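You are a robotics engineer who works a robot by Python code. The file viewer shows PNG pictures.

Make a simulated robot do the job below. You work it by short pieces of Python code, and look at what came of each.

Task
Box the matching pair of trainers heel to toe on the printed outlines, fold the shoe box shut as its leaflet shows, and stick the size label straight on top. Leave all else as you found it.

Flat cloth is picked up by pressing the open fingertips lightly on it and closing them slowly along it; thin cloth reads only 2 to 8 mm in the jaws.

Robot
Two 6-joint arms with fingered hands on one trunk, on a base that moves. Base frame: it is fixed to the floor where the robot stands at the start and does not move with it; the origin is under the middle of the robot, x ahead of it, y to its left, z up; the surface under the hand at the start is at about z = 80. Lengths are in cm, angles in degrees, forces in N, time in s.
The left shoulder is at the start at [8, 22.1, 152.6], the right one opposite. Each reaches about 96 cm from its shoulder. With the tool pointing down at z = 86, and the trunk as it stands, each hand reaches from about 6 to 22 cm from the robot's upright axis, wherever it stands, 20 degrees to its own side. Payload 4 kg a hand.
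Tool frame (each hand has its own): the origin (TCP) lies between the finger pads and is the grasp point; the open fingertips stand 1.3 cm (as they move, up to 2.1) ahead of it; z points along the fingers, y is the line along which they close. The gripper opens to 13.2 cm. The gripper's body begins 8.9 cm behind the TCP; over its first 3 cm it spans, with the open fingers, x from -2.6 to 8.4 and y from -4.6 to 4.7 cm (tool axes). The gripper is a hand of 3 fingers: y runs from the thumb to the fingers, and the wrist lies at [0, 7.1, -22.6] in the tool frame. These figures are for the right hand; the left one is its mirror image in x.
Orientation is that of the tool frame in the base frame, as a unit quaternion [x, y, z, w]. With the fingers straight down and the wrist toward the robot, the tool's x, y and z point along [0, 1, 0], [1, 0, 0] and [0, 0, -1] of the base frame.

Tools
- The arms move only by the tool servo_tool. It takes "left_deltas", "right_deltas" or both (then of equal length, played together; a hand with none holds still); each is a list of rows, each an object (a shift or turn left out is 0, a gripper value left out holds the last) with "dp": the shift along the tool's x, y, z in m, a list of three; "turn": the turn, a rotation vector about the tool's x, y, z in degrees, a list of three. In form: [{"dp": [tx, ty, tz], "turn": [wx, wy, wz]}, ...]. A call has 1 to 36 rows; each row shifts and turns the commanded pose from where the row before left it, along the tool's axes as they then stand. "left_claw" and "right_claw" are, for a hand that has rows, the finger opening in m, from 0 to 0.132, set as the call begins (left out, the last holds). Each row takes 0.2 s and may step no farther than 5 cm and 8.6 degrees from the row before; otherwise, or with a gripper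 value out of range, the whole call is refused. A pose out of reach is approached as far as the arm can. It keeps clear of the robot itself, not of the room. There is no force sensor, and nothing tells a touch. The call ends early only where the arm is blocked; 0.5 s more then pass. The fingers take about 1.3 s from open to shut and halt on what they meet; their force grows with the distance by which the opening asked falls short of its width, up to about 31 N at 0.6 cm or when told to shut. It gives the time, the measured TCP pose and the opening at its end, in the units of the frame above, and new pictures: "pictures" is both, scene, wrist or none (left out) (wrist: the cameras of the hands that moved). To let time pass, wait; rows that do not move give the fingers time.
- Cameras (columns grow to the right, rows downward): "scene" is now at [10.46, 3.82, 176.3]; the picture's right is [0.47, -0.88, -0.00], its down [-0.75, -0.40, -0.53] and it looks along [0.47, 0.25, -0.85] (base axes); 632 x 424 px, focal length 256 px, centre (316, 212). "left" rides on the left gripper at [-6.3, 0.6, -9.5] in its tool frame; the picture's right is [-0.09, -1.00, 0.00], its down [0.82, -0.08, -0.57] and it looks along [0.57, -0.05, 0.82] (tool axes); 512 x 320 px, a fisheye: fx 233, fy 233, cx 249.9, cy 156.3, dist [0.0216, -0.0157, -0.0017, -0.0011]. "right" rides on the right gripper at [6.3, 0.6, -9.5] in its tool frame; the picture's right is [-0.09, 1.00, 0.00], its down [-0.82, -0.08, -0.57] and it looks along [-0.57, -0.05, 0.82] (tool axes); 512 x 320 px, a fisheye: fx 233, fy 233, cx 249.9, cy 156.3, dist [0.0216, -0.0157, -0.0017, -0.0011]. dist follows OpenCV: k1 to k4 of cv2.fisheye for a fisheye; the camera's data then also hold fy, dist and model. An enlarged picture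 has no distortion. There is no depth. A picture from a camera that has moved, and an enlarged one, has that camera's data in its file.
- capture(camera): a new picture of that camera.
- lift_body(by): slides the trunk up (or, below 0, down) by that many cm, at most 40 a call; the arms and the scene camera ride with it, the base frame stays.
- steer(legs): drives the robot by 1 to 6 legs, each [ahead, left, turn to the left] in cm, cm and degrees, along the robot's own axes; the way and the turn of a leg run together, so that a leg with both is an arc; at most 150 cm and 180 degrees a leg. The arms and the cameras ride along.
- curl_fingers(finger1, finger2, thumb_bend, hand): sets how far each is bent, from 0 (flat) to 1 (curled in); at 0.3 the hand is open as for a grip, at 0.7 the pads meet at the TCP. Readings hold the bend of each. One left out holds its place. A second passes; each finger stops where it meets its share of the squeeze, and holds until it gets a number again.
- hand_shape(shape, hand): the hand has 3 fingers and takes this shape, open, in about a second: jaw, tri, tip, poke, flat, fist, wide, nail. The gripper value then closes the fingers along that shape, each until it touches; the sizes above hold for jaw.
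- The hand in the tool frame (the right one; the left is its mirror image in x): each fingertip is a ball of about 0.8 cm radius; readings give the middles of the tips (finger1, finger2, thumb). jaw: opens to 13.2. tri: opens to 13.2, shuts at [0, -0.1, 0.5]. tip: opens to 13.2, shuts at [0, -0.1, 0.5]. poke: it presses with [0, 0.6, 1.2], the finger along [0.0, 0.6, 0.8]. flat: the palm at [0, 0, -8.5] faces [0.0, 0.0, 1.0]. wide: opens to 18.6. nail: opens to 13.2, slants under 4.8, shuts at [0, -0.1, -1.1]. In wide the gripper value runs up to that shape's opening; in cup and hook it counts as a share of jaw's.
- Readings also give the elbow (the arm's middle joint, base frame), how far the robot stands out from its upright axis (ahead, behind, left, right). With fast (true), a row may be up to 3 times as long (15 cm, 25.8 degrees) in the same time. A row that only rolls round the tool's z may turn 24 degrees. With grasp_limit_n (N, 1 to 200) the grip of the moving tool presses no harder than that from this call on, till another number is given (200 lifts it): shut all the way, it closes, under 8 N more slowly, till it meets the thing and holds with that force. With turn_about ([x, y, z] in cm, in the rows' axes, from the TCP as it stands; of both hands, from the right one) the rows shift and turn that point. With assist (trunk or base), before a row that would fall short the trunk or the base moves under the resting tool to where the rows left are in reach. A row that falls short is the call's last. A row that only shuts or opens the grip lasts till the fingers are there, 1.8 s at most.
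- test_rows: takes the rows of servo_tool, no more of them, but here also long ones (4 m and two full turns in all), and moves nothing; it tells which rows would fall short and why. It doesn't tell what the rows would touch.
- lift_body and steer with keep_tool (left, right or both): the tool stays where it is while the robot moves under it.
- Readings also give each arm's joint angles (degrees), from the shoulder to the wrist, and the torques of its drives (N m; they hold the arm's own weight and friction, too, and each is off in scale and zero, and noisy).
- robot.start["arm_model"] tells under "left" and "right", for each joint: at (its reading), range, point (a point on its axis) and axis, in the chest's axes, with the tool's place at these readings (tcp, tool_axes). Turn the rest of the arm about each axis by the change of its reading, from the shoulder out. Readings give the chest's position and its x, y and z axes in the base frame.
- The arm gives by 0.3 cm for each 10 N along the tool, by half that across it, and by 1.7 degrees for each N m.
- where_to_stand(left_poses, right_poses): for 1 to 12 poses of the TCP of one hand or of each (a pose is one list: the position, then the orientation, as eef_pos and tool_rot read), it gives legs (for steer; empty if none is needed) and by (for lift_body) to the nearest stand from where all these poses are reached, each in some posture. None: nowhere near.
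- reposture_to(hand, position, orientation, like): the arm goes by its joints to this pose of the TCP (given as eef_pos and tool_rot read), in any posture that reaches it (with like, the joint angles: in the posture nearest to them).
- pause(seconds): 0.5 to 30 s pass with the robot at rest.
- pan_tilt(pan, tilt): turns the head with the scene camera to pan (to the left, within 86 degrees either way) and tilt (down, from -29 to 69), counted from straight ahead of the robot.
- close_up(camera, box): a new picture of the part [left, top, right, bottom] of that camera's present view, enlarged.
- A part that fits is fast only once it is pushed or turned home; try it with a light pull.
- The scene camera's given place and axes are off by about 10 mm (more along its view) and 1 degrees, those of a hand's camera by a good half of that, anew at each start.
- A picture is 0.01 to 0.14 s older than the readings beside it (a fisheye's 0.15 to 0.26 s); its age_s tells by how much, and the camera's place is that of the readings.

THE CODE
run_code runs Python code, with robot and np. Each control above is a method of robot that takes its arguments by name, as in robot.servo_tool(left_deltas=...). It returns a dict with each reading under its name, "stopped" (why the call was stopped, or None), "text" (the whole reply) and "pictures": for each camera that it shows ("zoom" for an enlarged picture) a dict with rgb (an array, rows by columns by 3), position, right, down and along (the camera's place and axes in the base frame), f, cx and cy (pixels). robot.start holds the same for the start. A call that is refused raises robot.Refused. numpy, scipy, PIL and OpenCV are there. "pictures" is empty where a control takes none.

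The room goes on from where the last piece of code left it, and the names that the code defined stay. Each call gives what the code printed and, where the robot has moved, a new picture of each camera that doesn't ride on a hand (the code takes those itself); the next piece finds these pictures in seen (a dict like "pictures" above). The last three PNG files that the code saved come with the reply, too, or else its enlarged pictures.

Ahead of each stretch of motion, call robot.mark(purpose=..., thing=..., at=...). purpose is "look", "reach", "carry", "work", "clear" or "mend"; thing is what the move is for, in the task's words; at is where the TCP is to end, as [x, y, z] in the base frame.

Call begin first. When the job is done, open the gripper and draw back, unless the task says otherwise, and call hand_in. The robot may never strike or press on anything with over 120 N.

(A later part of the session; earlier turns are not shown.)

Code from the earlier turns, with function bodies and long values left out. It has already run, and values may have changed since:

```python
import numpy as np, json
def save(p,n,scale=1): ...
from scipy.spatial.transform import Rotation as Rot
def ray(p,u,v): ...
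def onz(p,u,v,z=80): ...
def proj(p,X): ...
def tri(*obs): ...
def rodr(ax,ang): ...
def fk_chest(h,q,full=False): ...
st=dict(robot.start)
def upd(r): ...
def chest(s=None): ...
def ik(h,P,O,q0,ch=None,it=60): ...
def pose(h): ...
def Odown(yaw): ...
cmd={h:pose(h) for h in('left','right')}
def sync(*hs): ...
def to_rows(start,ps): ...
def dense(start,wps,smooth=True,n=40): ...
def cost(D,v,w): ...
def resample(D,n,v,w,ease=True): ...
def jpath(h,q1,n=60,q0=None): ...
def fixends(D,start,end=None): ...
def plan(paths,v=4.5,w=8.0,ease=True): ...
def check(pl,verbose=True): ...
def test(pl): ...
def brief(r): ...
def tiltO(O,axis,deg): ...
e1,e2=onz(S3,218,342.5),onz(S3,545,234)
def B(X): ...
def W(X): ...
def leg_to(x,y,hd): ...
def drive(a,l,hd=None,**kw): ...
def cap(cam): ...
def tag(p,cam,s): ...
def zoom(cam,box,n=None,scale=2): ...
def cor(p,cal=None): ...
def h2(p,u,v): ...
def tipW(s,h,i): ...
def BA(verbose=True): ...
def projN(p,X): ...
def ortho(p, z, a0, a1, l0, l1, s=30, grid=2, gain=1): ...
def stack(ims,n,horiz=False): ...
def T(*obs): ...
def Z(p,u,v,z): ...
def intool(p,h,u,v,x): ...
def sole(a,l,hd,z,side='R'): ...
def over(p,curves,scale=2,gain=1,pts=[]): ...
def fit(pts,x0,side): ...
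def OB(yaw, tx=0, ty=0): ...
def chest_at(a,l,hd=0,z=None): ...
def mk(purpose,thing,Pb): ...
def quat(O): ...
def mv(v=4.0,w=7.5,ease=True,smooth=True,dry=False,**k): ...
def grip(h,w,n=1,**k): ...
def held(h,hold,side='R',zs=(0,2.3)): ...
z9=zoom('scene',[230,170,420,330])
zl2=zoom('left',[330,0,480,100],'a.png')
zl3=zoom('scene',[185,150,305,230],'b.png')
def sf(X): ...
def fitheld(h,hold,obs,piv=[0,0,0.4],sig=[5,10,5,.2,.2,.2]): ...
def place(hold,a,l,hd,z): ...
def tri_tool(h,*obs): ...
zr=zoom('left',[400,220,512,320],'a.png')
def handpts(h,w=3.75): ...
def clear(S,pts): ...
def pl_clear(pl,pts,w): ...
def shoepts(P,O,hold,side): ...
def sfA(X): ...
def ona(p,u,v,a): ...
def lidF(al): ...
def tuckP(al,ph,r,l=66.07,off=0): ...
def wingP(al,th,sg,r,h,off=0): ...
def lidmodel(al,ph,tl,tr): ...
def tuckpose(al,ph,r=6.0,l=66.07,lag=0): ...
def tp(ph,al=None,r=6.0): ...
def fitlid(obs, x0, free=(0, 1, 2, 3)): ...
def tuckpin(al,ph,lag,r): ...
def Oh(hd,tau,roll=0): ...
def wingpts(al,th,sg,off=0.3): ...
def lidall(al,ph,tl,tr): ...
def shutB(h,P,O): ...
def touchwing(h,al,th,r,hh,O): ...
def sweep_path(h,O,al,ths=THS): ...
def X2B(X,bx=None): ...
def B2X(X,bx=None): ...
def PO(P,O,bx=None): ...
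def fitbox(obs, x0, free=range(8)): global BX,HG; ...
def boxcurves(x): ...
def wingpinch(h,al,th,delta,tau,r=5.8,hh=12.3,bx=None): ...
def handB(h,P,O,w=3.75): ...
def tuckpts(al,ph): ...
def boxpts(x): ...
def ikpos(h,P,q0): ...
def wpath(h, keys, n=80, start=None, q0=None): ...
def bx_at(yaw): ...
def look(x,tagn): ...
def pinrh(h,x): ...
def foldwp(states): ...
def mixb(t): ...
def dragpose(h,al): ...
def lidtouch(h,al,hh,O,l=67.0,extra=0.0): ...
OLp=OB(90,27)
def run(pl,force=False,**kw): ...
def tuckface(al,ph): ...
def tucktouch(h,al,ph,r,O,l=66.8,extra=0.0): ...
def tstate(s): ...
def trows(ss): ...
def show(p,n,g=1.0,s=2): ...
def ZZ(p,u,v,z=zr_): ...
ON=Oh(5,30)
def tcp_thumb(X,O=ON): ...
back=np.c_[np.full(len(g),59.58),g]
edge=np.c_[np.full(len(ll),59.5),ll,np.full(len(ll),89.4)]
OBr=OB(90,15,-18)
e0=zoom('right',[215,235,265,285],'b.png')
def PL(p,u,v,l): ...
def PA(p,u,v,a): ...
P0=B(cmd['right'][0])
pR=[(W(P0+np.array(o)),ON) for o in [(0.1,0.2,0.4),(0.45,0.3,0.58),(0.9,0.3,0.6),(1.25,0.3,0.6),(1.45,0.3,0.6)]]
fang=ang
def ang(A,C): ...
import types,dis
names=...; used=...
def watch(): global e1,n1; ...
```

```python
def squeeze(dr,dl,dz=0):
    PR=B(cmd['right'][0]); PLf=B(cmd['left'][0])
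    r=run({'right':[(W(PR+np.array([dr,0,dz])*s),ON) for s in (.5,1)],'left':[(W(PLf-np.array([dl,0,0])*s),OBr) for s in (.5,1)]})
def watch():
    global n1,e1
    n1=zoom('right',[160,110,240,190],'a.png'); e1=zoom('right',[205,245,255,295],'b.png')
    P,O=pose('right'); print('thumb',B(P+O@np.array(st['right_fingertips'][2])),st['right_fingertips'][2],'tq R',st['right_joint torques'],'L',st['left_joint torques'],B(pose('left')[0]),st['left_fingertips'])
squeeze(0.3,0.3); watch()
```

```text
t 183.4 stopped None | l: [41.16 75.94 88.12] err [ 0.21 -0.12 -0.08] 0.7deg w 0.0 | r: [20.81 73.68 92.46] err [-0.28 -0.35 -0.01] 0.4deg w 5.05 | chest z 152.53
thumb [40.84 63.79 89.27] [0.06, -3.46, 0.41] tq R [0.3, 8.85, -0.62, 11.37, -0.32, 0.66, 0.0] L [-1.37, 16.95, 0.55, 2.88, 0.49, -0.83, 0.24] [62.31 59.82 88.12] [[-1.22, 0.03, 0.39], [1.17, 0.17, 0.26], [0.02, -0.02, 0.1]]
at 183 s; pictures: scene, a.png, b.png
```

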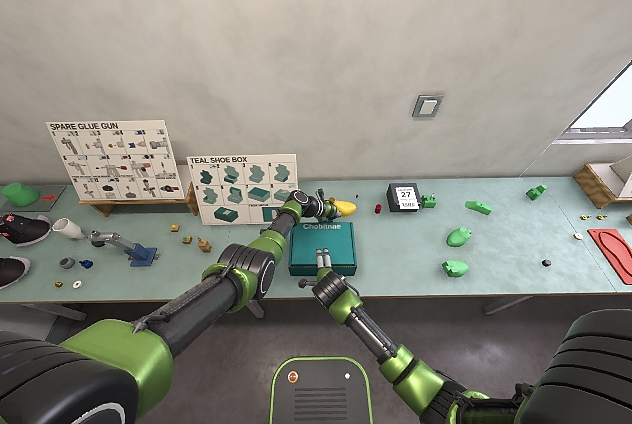

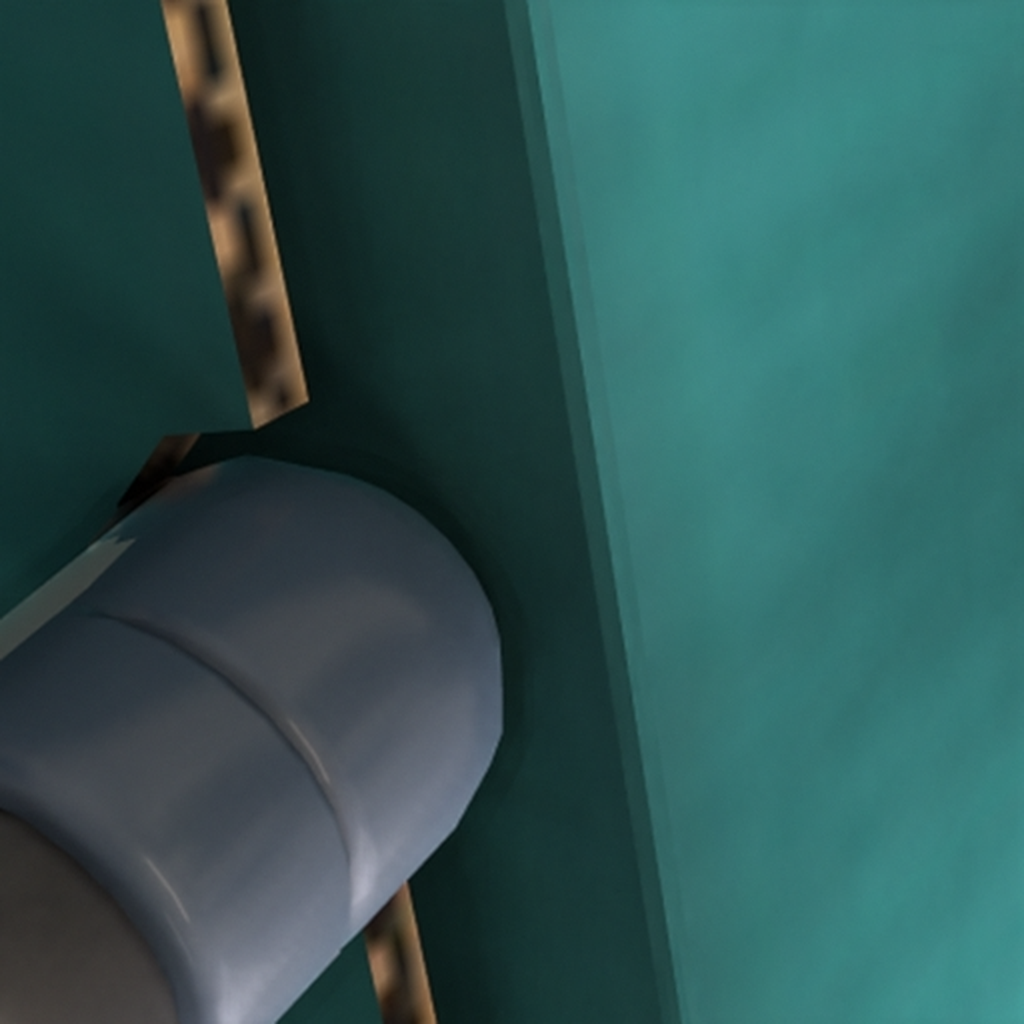

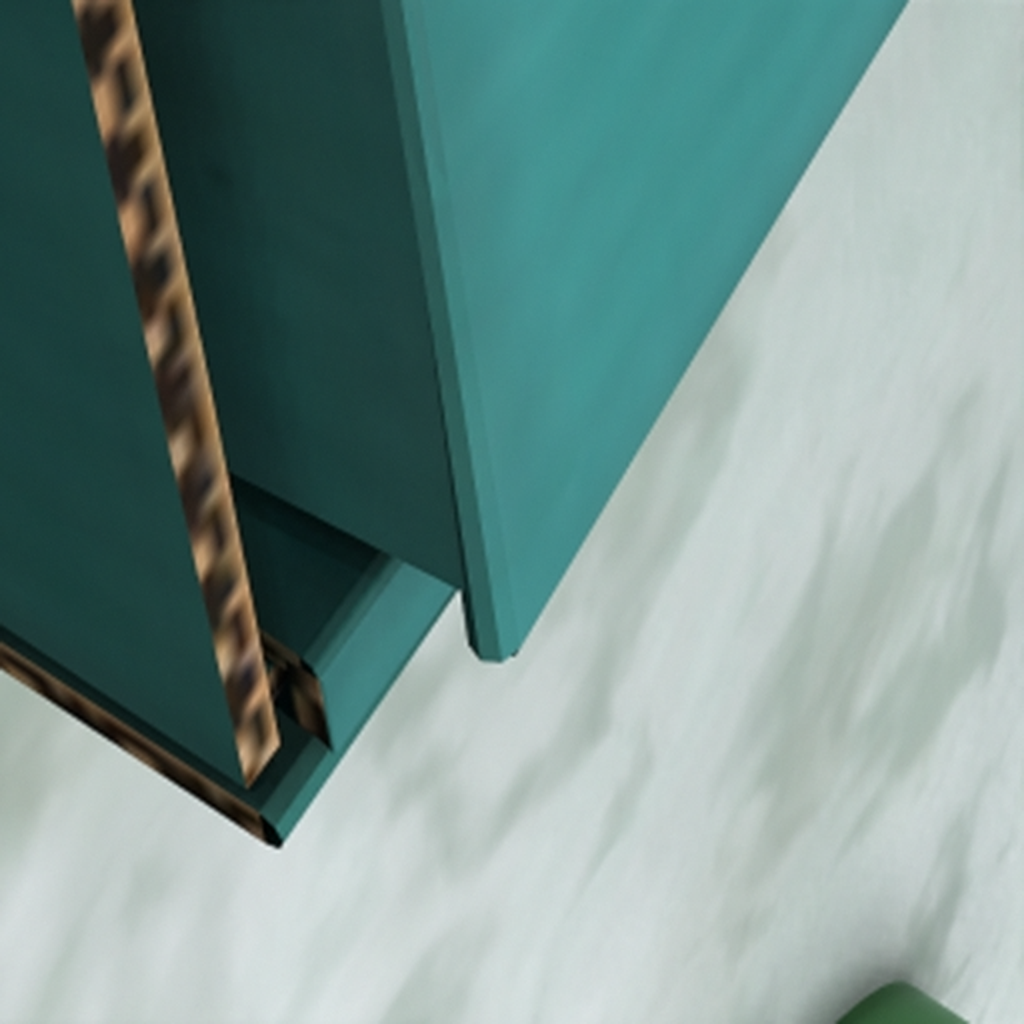

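```python
from scipy.ndimage import map_coordinates,gaussian_filter
def fitedge(p,q1,q2,t0=0.04,t1=0.96,hw=5):
    G=gaussian_filter(p['rgb'].astype(float).mean(2),0.7); q1=np.array(q1)/2; q2=np.array(q2)/2; d=(q2-q1)/np.linalg.norm(q2-q1); n=np.array([-d[1],d[0]]); pts=[]
    for t in np.linspace(t0,t1,50):
        c=q1+(q2-q1)*t; s=np.arange(-hw,hw+.01,.25); v=map_coordinates(G,[(c[1]+s*n[1])-.5,(c[0]+s*n[0])-.5],order=1); gq=np.abs(np.gradient(v)); i=gq.argmax(); w=gq[max(i-4,0):i+5]; 
        pts.append((t,(s[max(i-4,0):i+5]*w).sum()/w.sum(),gq[i]))
    pts=np.array(pts); ok=np.ones(len(pts),bool)
    for it in range(4):
        k=np.polyfit(pts[ok,0],pts[ok,1],1); res=pts[:,1]-np.polyval(k,pts[:,0]); ok=np.abs(res)<max(0.3,2*res[ok].std())
    return 2*(q1+n*k[1]),2*(q2+n*(k[0]+k[1]))
def flapang(p,q1,q2,w1,w2):
    f=fang(p,*fitedge(p,q1,q2),53.15); w=fang(p,*fitedge(p,w1,w2,hw=3),51.85); return f,w
print(flapang(e0,(562,541),(342,438),(350,778),(0,573)))
print(flapang(e1,(461,590),(231,472),(260,812),(0,642)))
```

```text
((array([41.12, 53.15, 90.31]), array([41.05, 53.15, 89.13]), np.float64(-3.5)), (array([40.33, 51.85, 89.55]), array([40.33, 51.85, 87.44]), np.float64(0.0)))
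((array([41.29, 53.15, 90.32]), array([41.21, 53.15, 89.03]), np.float64(-3.6)), (array([40.52, 51.85, 89.56]), array([40.52, 51.85, 87.92]), np.float64(-0.1)))
at 183 s; pictures: none, as the robot has not moved
```

```python
squeeze(0.35,0.3); watch()
```

```text
t 184.4 stopped None | l: [41.03 75.89 88.2 ] err [ 0.37 -0.08  0.  ] 0.6deg w 0.0 | r: [20.97 73.75 92.33] err [-0.45 -0.38 -0.14] 1.1deg w 5.12 | chest z 152.53
thumb [40.98 63.81 89.15] [0.06, -3.46, 0.41] tq R [1.47, 13.39, -0.06, 11.64, -0.88, 1.77, -0.1] L [-2.59, 13.07, 0.22, 1.55, 0.73, -1.62, 0.69] [62.17 59.81 88.2 ] [[-1.22, 0.03, 0.39], [1.17, 0.17, 0.26], [0.04, -0.04, 0.0]]
at 184 s; pictures: scene, a.png, b.png
```

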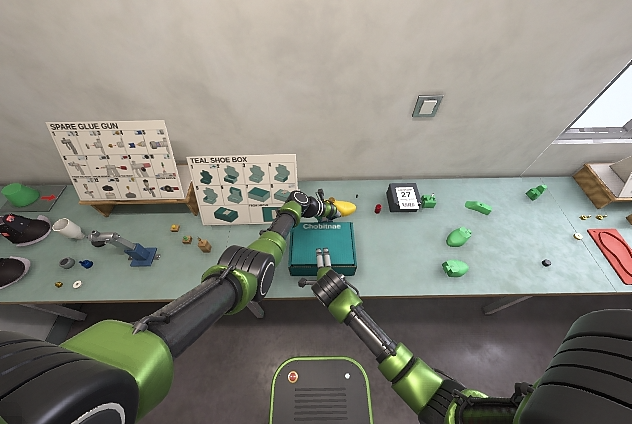

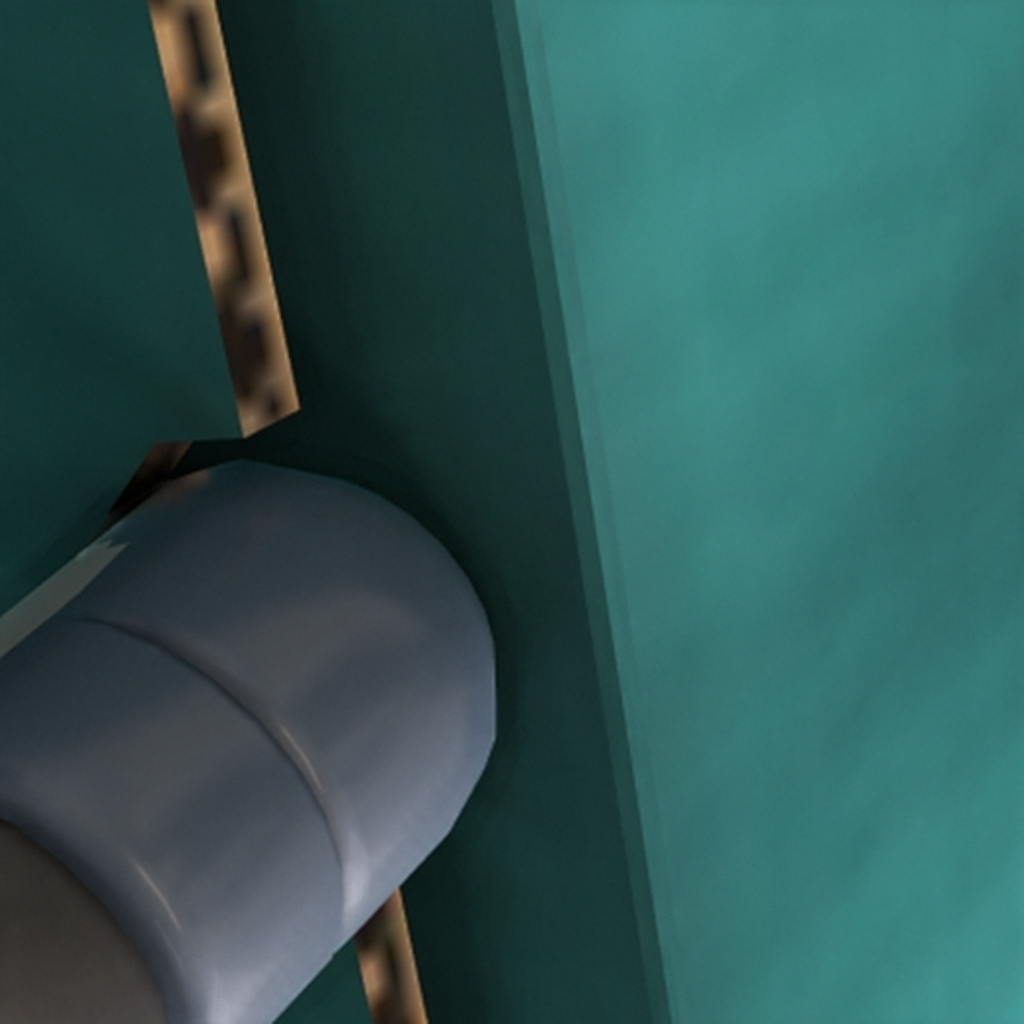

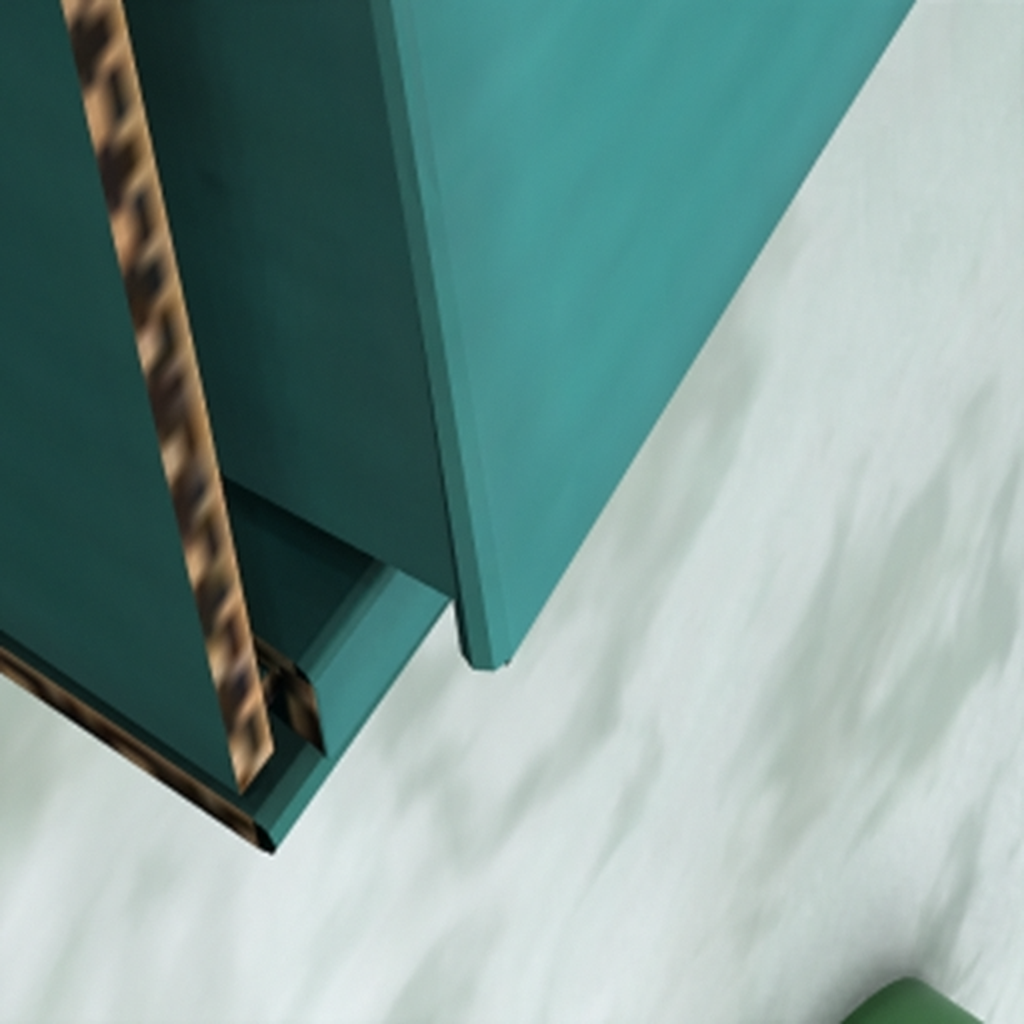

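```python
print(flapang(e1,(453,600),(222,476),(252,820),(0,645)))
```

```text
((array([41.26, 53.15, 90.24]), array([41.18, 53.15, 88.92]), np.float64(-3.3)), (array([40.49, 51.85, 89.47]), array([40.49, 51.85, 87.85]), np.float64(-0.0)))
at 184 s; pictures: none, as the robot has not moved
```

```python
squeeze(0.4,0.3,0.25); watch()
```

```text
t 185.3 stopped None | l: [40.98 75.87 88.48] err [ 0.6  -0.01  0.28] 0.8deg w 0.0 | r: [21.13 73.74 92.64] err [-0.67 -0.51 -0.08] 1.7deg w 5.24 | chest z 152.65
thumb [40.99 63.68 89.22] [0.01, -3.74, 0.45] tq R [2.49, 18.23, -0.91, 13.82, -1.54, 2.71, 0.06] L [-3.87, 9.72, 0.19, -0.69, 0.99, -3.16, 1.25] [62.12 59.8  88.48] [[-1.22, 0.03, 0.39], [1.17, 0.17, 0.26], [0.04, -0.04, 0.0]]
at 185 s; pictures: scene, a.png, b.png
```

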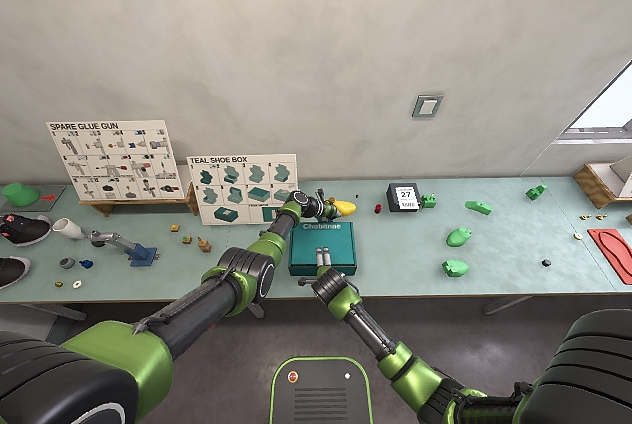

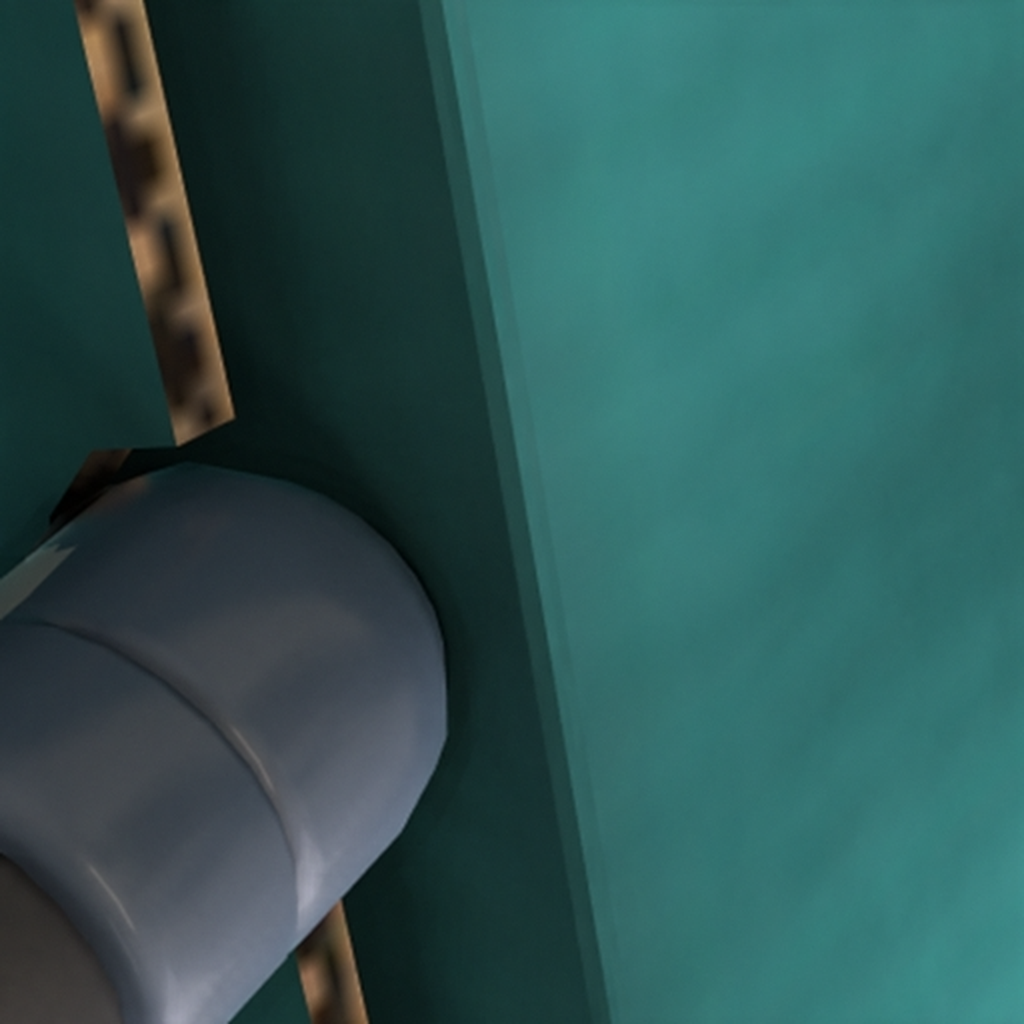

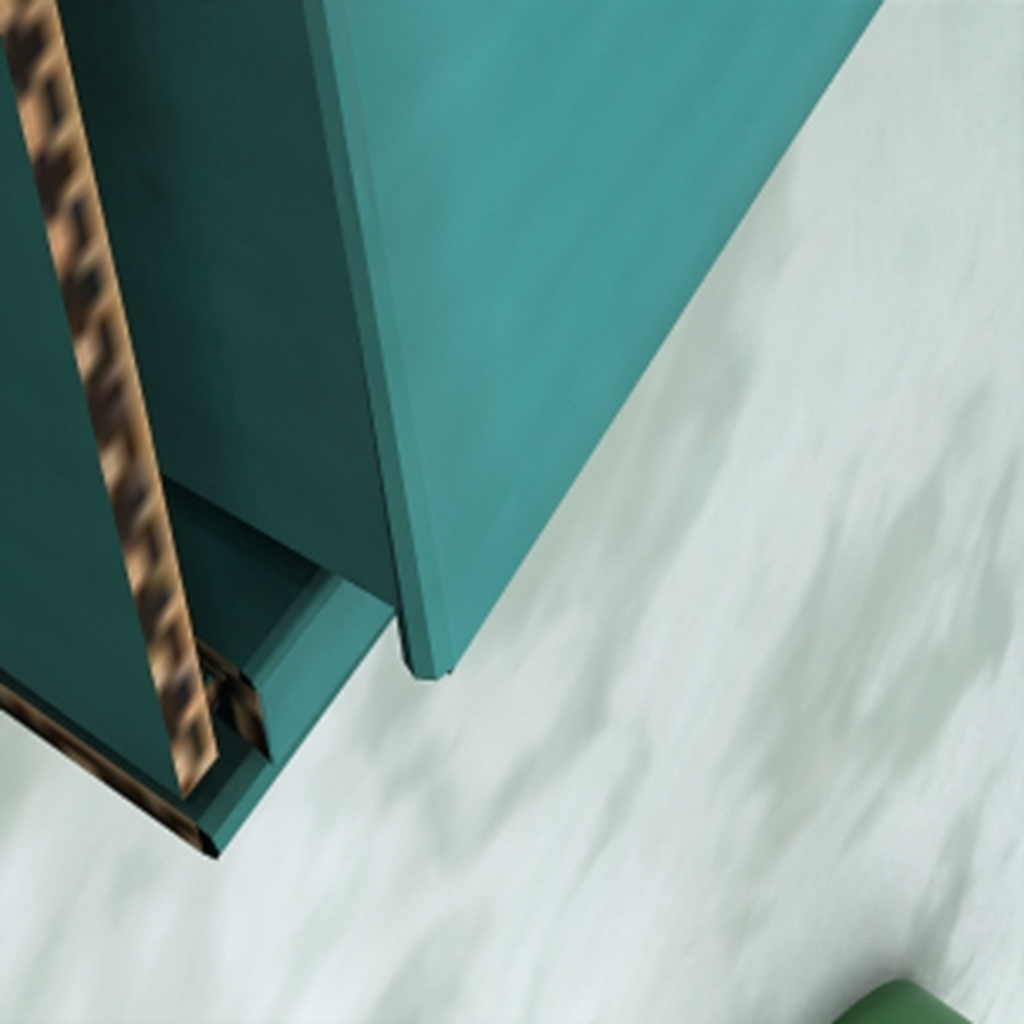

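```python
print(flapang(e1,(396,610),(163,476),(196,828),(0,682)))
```

```text
((array([41.31, 53.15, 90.26]), array([41.24, 53.15, 88.89]), np.float64(-2.9)), (array([40.55, 51.85, 89.5 ]), array([40.55, 51.85, 88.21]), np.float64(-0.1)))
at 185 s; pictures: none, as the robot has not moved
```

```python
squeeze(-0.25,-0.25,0.5); watch()
```

```text
t 186.1 stopped None | l: [40.96 75.9  88.45] err [ 0.34 -0.06  0.25] 0.7deg w 0.0 | r: [21.13 73.89 92.96] err [-0.43 -0.29 -0.26] 1.2deg w 4.85 | chest z 152.52
thumb [41.23 63.79 89.9 ] [-0.04, -3.34, 0.39] tq R [0.82, 14.43, -0.24, 14.3, -1.24, 2.3, 0.09] L [-3.29, 12.99, 0.04, 1.24, 0.78, -2.03, 0.81] [62.11 59.84 88.45] [[-1.22, 0.03, 0.39], [1.17, 0.17, 0.26], [0.04, -0.04, 0.0]]
at 186 s; pictures: scene, a.png, b.png
```

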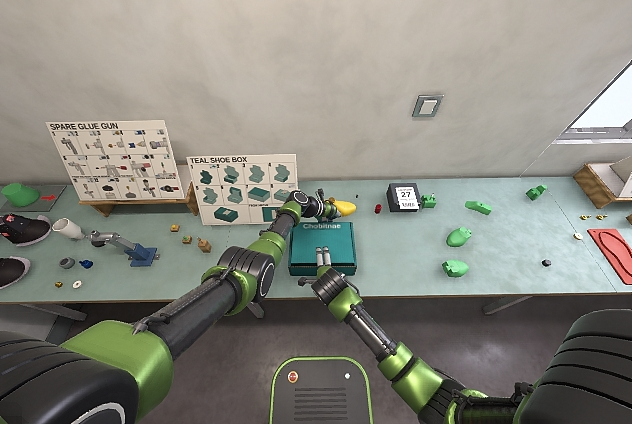

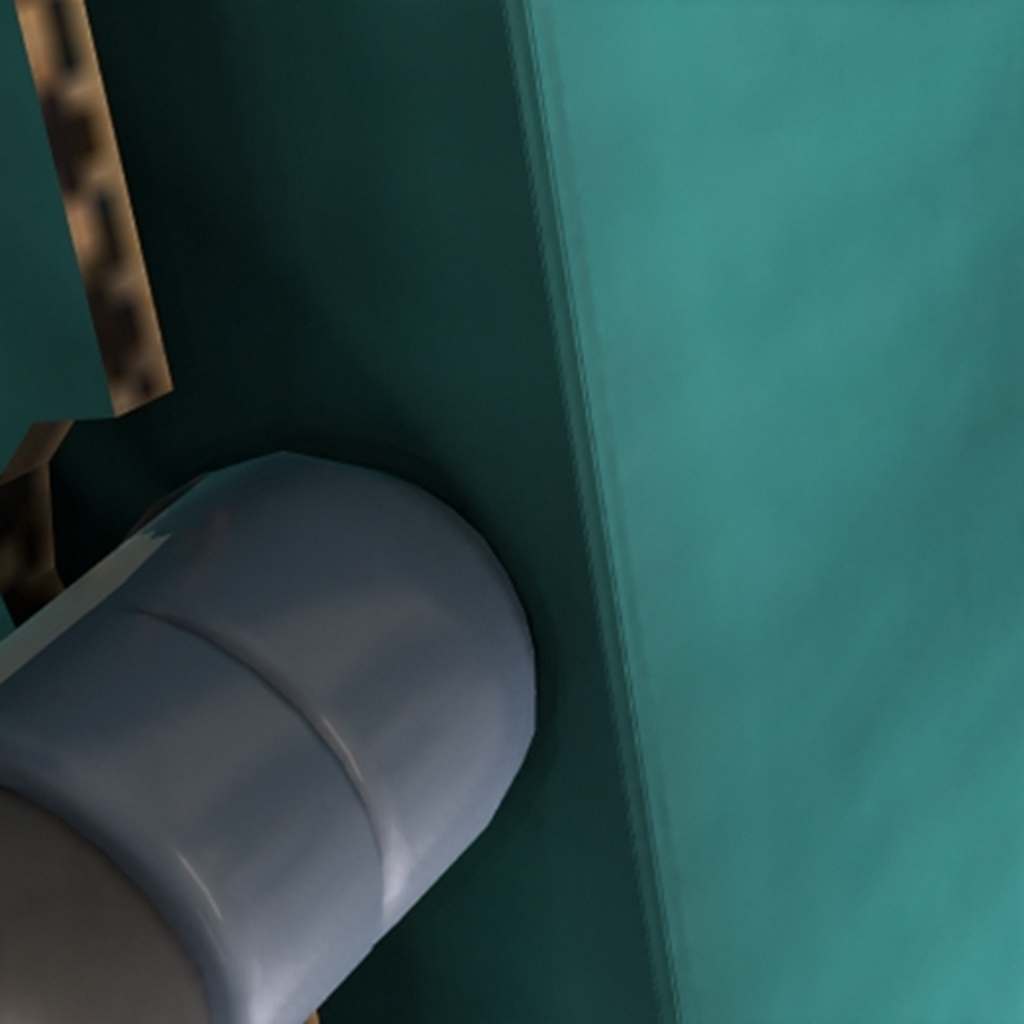

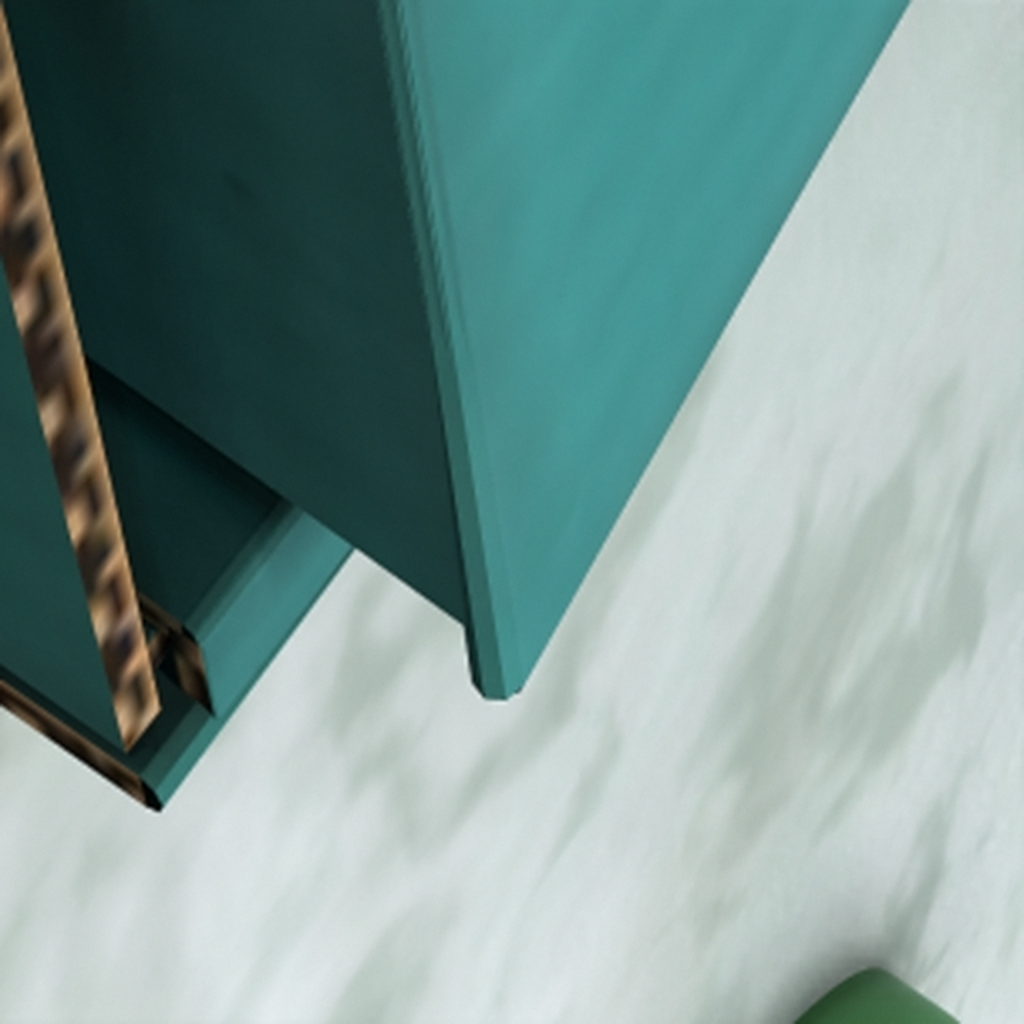

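```python
print(flapang(e1,(464,626),(88,355),(140,780),(0,678)))
e2=zoom('right',[205,245,255,295]); print(flapang(e2,(464,626),(88,355),(140,780),(0,678)))
```

```text
((array([41.35, 53.15, 91.07]), array([41.48, 53.15, 88.66]), np.float64(2.9)), (array([40.52, 51.85, 89.61]), array([40.54, 51.85, 88.69]), np.float64(1.6)))
((array([41.35, 53.15, 91.07]), array([41.48, 53.15, 88.66]), np.float64(2.9)), (array([40.53, 51.85, 89.61]), array([40.54, 51.85, 88.69]), np.float64(0.2)))
at 186 s; pictures: 334_zoom.png
```

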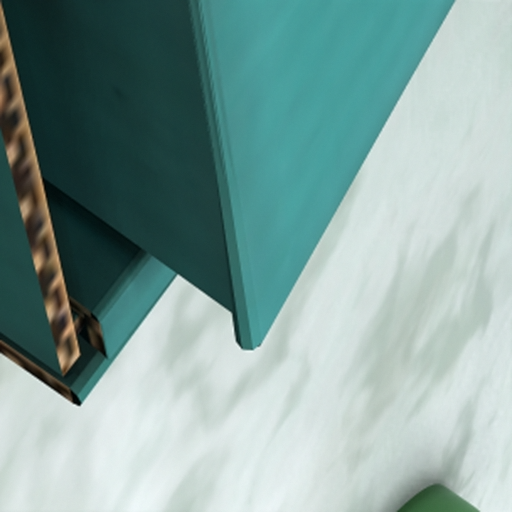

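```python
PR=B(cmd['right'][0]); PLf=B(cmd['left'][0]); print(PR,PLf)
pl1={'right':[(W(PR+np.array(o)),ON) for o in [(-0.35,0,0),(-0.9,0,0),(-1.7,-0.1,0.1)]],
     'left':[(W(PLf+np.array(o)),OBr) for o in [(0.3,0,0),(0.8,0,0.3),(1.2,0.1,1.5)]]}
Lway=[([61.6,60.8,92.3],OB(90,17,-16)),([56,62.6,93.9],OB(90,22,-8)),([50.2,64.2,93.4],OB(90,26.5,-1)),([48.6,64.5,92.2],OLp)]
Rway=[(PR+np.array([-2.9,-0.8,0.6]),ON),(PR+np.array([-3.2,-2.0,1.0]),ON)]
pl2=plan({'left':dense(pl1['left'][-1],[(W(p),o) for p,o in Lway],True),'right':dense(pl1['right'][-1],[(W(p),o) for p,o in Rway],True)},2.4,7.5,True)
tail={'left':[(W([48.55,64.5,zz]),OLp) for zz in (91.6,91.1,90.7,90.4,90.3)],'right':[pl2['right'][-1]]*5}
pl={h:pl1[h]+pl2[h]+tail[h] for h in pl1}
g=np.mgrid[41.2:59.7:.4,51.3:75.8:.4].reshape(2,-1).T; top2=np.c_[g,89.5+(59.4-g[:,0])*0.095]
print([clear(shutB('left',B(p),o),np.r_[top2,back,edge])[0] for p,o in pl['left']])
check(pl)
mk('mend','lid of the shoe box: press it home',[48.55,64.5,90.3])
r=run(pl)
print(st['left_joint torques'],B(pose('left')[0]))
R=cap('right'); show(R,'a.png',1.3)
z2=zoom('scene',[280,230,370,284],'b.png')
e1=zoom('right',[200,200,280,280],'c.png')
```

```text
[43.11 64.1  93.22] [61.8 60.  88.2]
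[-0.3, 0.23, 1.1, 1.23, 1.61, 2.27, 2.59, 2.57, 2.32, 1.96, 1.16, 0.36, -0.23, -0.64, -0.61, -0.61, -0.58]
right rows 17 ik err 0.01 margin 41.2 max dq 1.1 q end [-40. -16.   0. 106. -12. -74.  37.]
left rows 17 ik err 0.02 margin 29.3 max dq 8.4 q end [ -8.  15.   0.  64.  68. -79.  83.]
t 190.1 stopped None | l: [26.54 76.1  90.38] err [-0.08 -0.11  0.08] 0.3deg w 0.0 | r: [19.25 71.19 94.16] err [ 0.13 -0.11 -0.06] 0.4deg w 4.94 | chest z 152.77
[-1.02, 12.97, 0.45, 3.34, 0.42, 0.09, -0.19] [48.44 64.42 90.38]
at 190 s; pictures: scene, a.png, b.png, c.png
```

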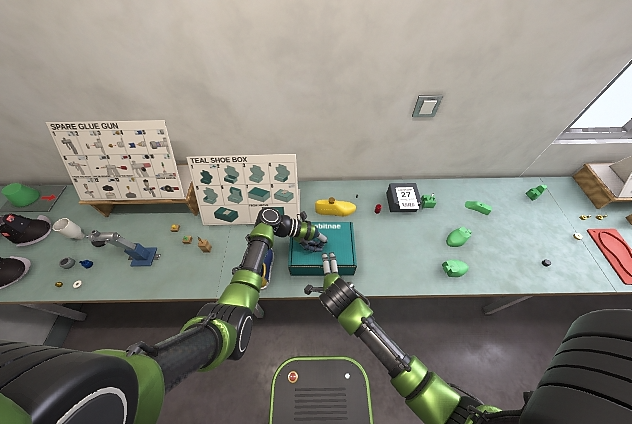

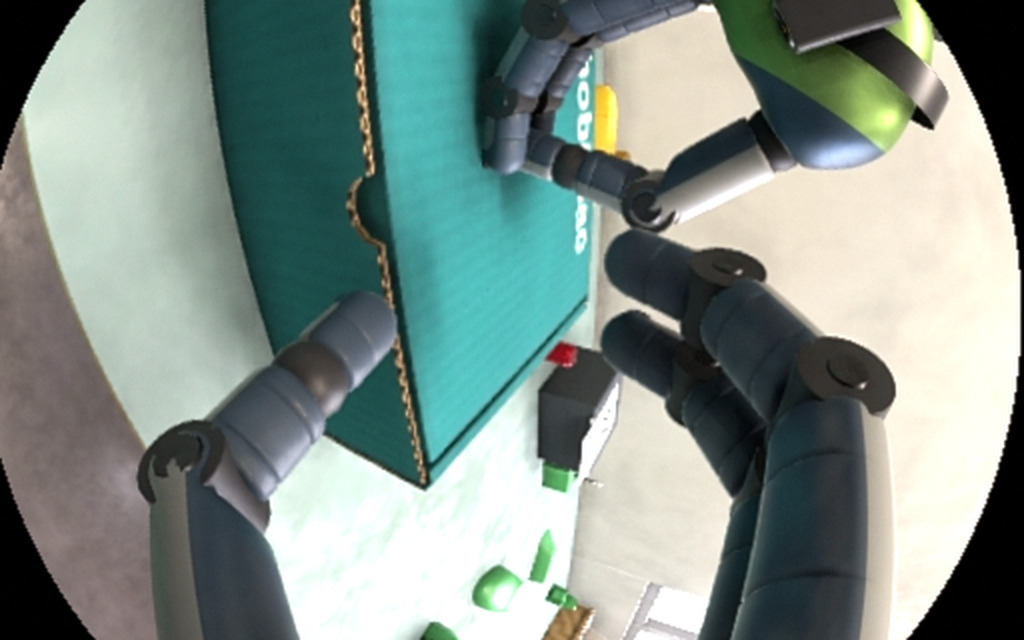

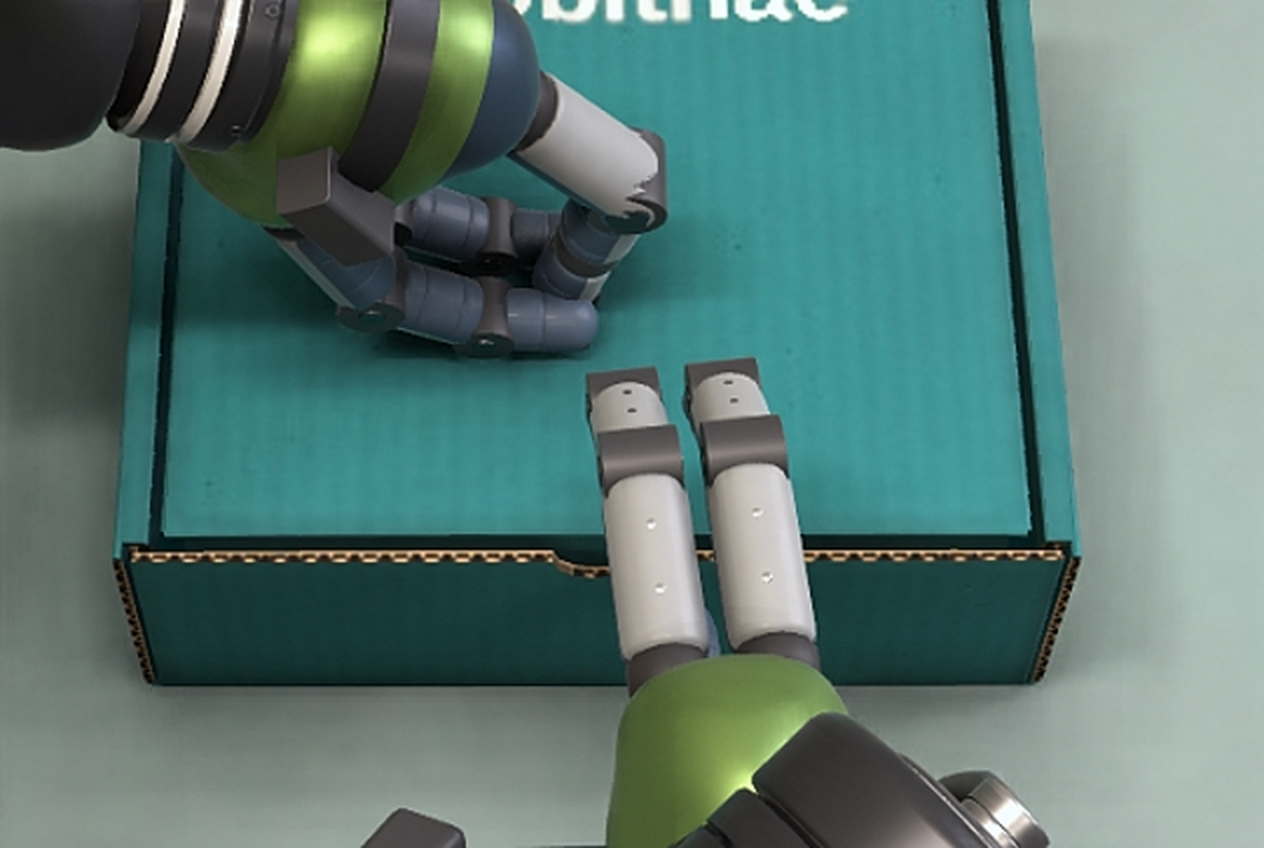

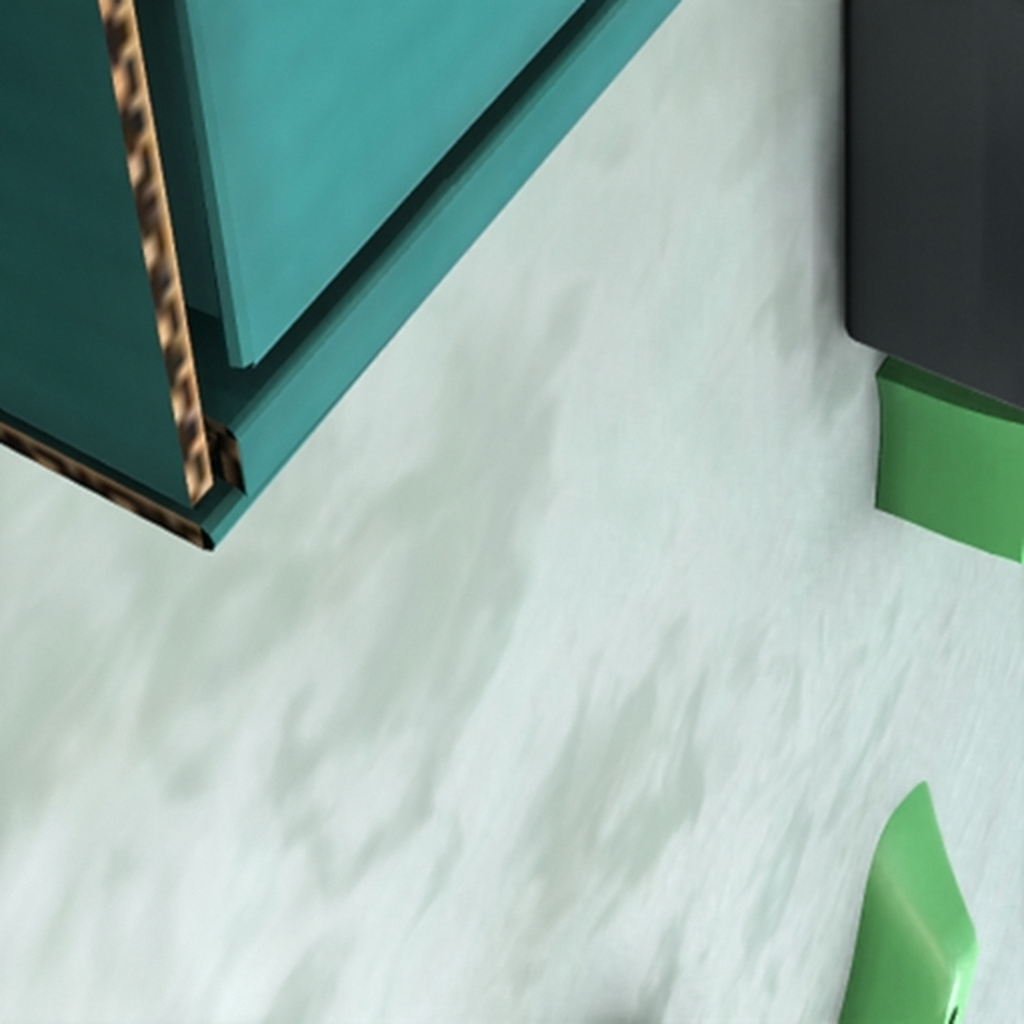

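```python
lf=zoom('scene',[252,196,298,226],'a.png')
show(zr,'b.png',1.0)
zl=zoom('scene',[375,178,435,218],'c.png')
```

```text
at 190 s; pictures: a.png, b.png, c.png
```

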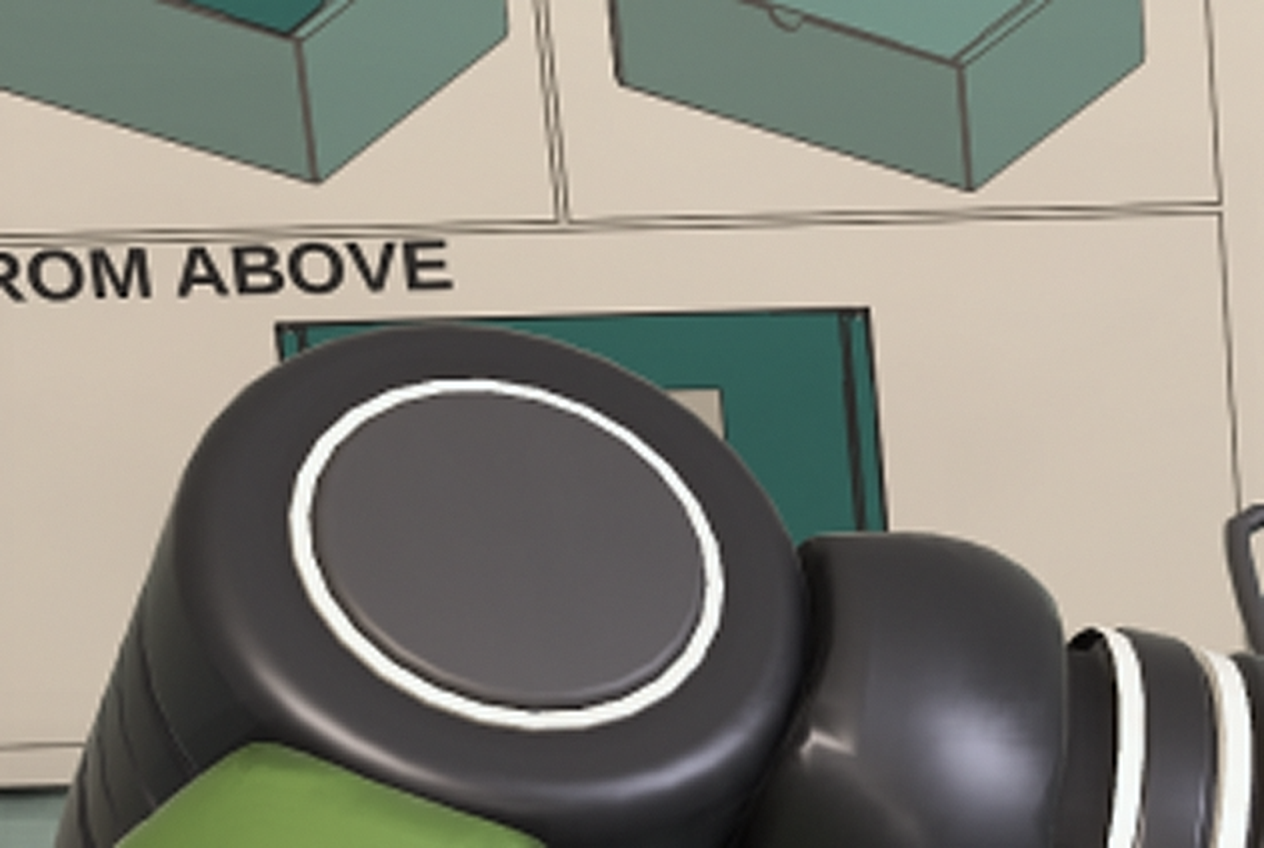

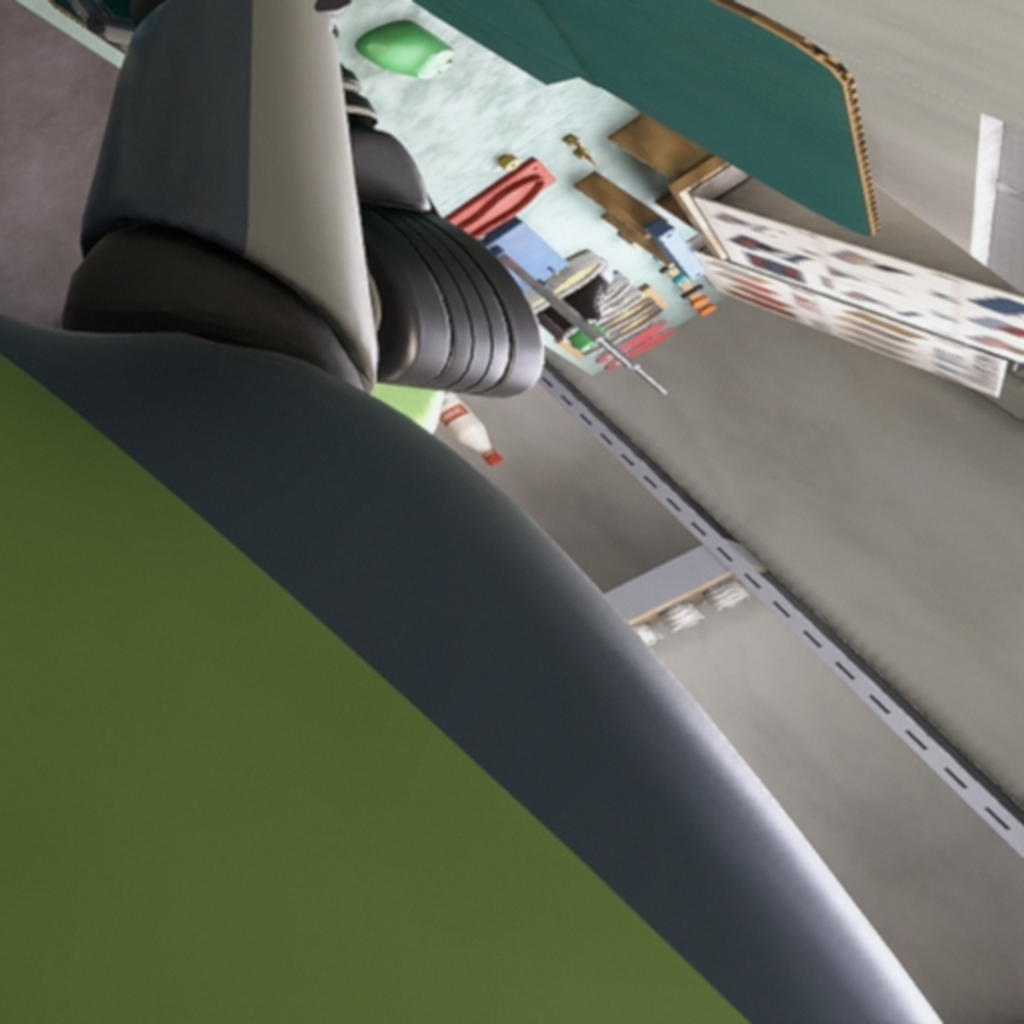

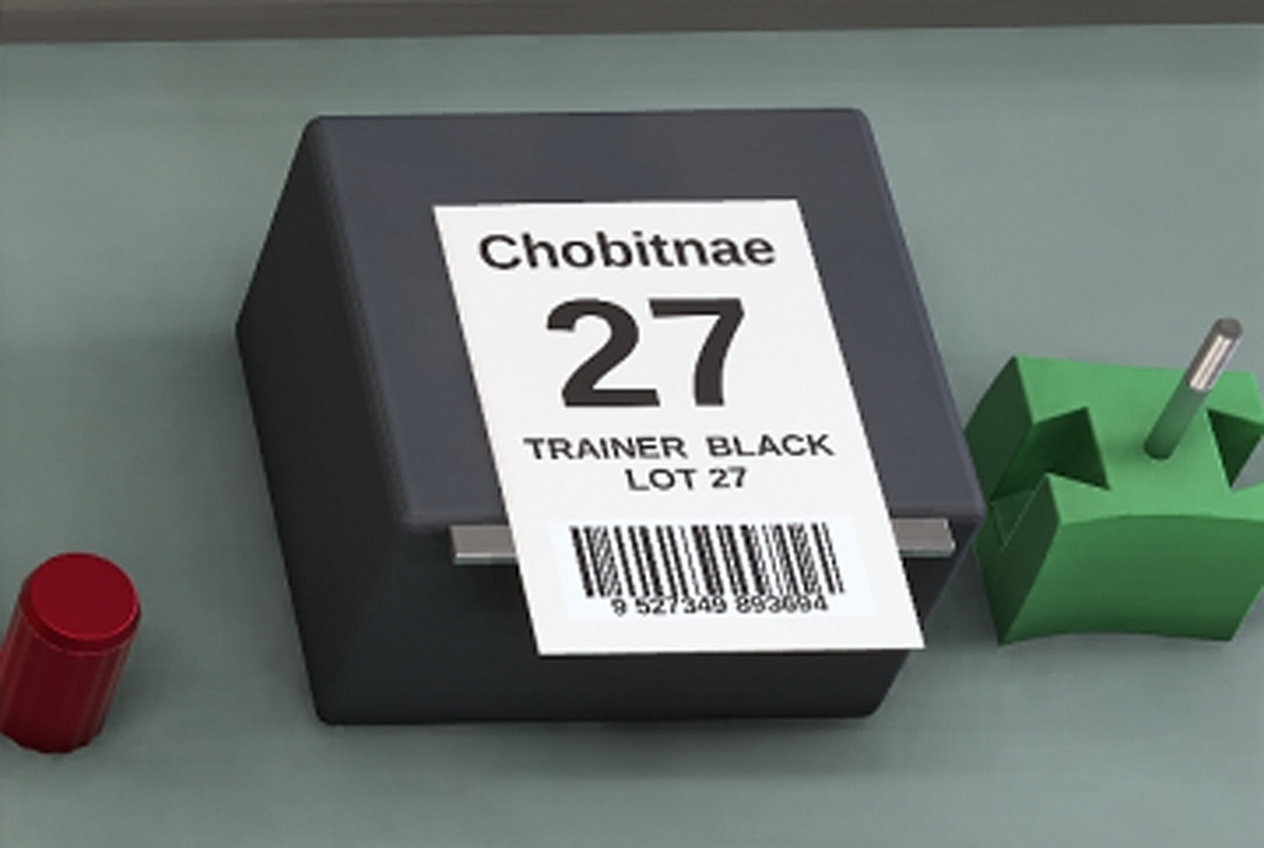

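```python
show(zl3,'a.png',1.0); show(zl2,'b.png',1.0); show(z9,'c.png',1.0)
```

```text
at 190 s; pictures: a.png, b.png, c.png
```

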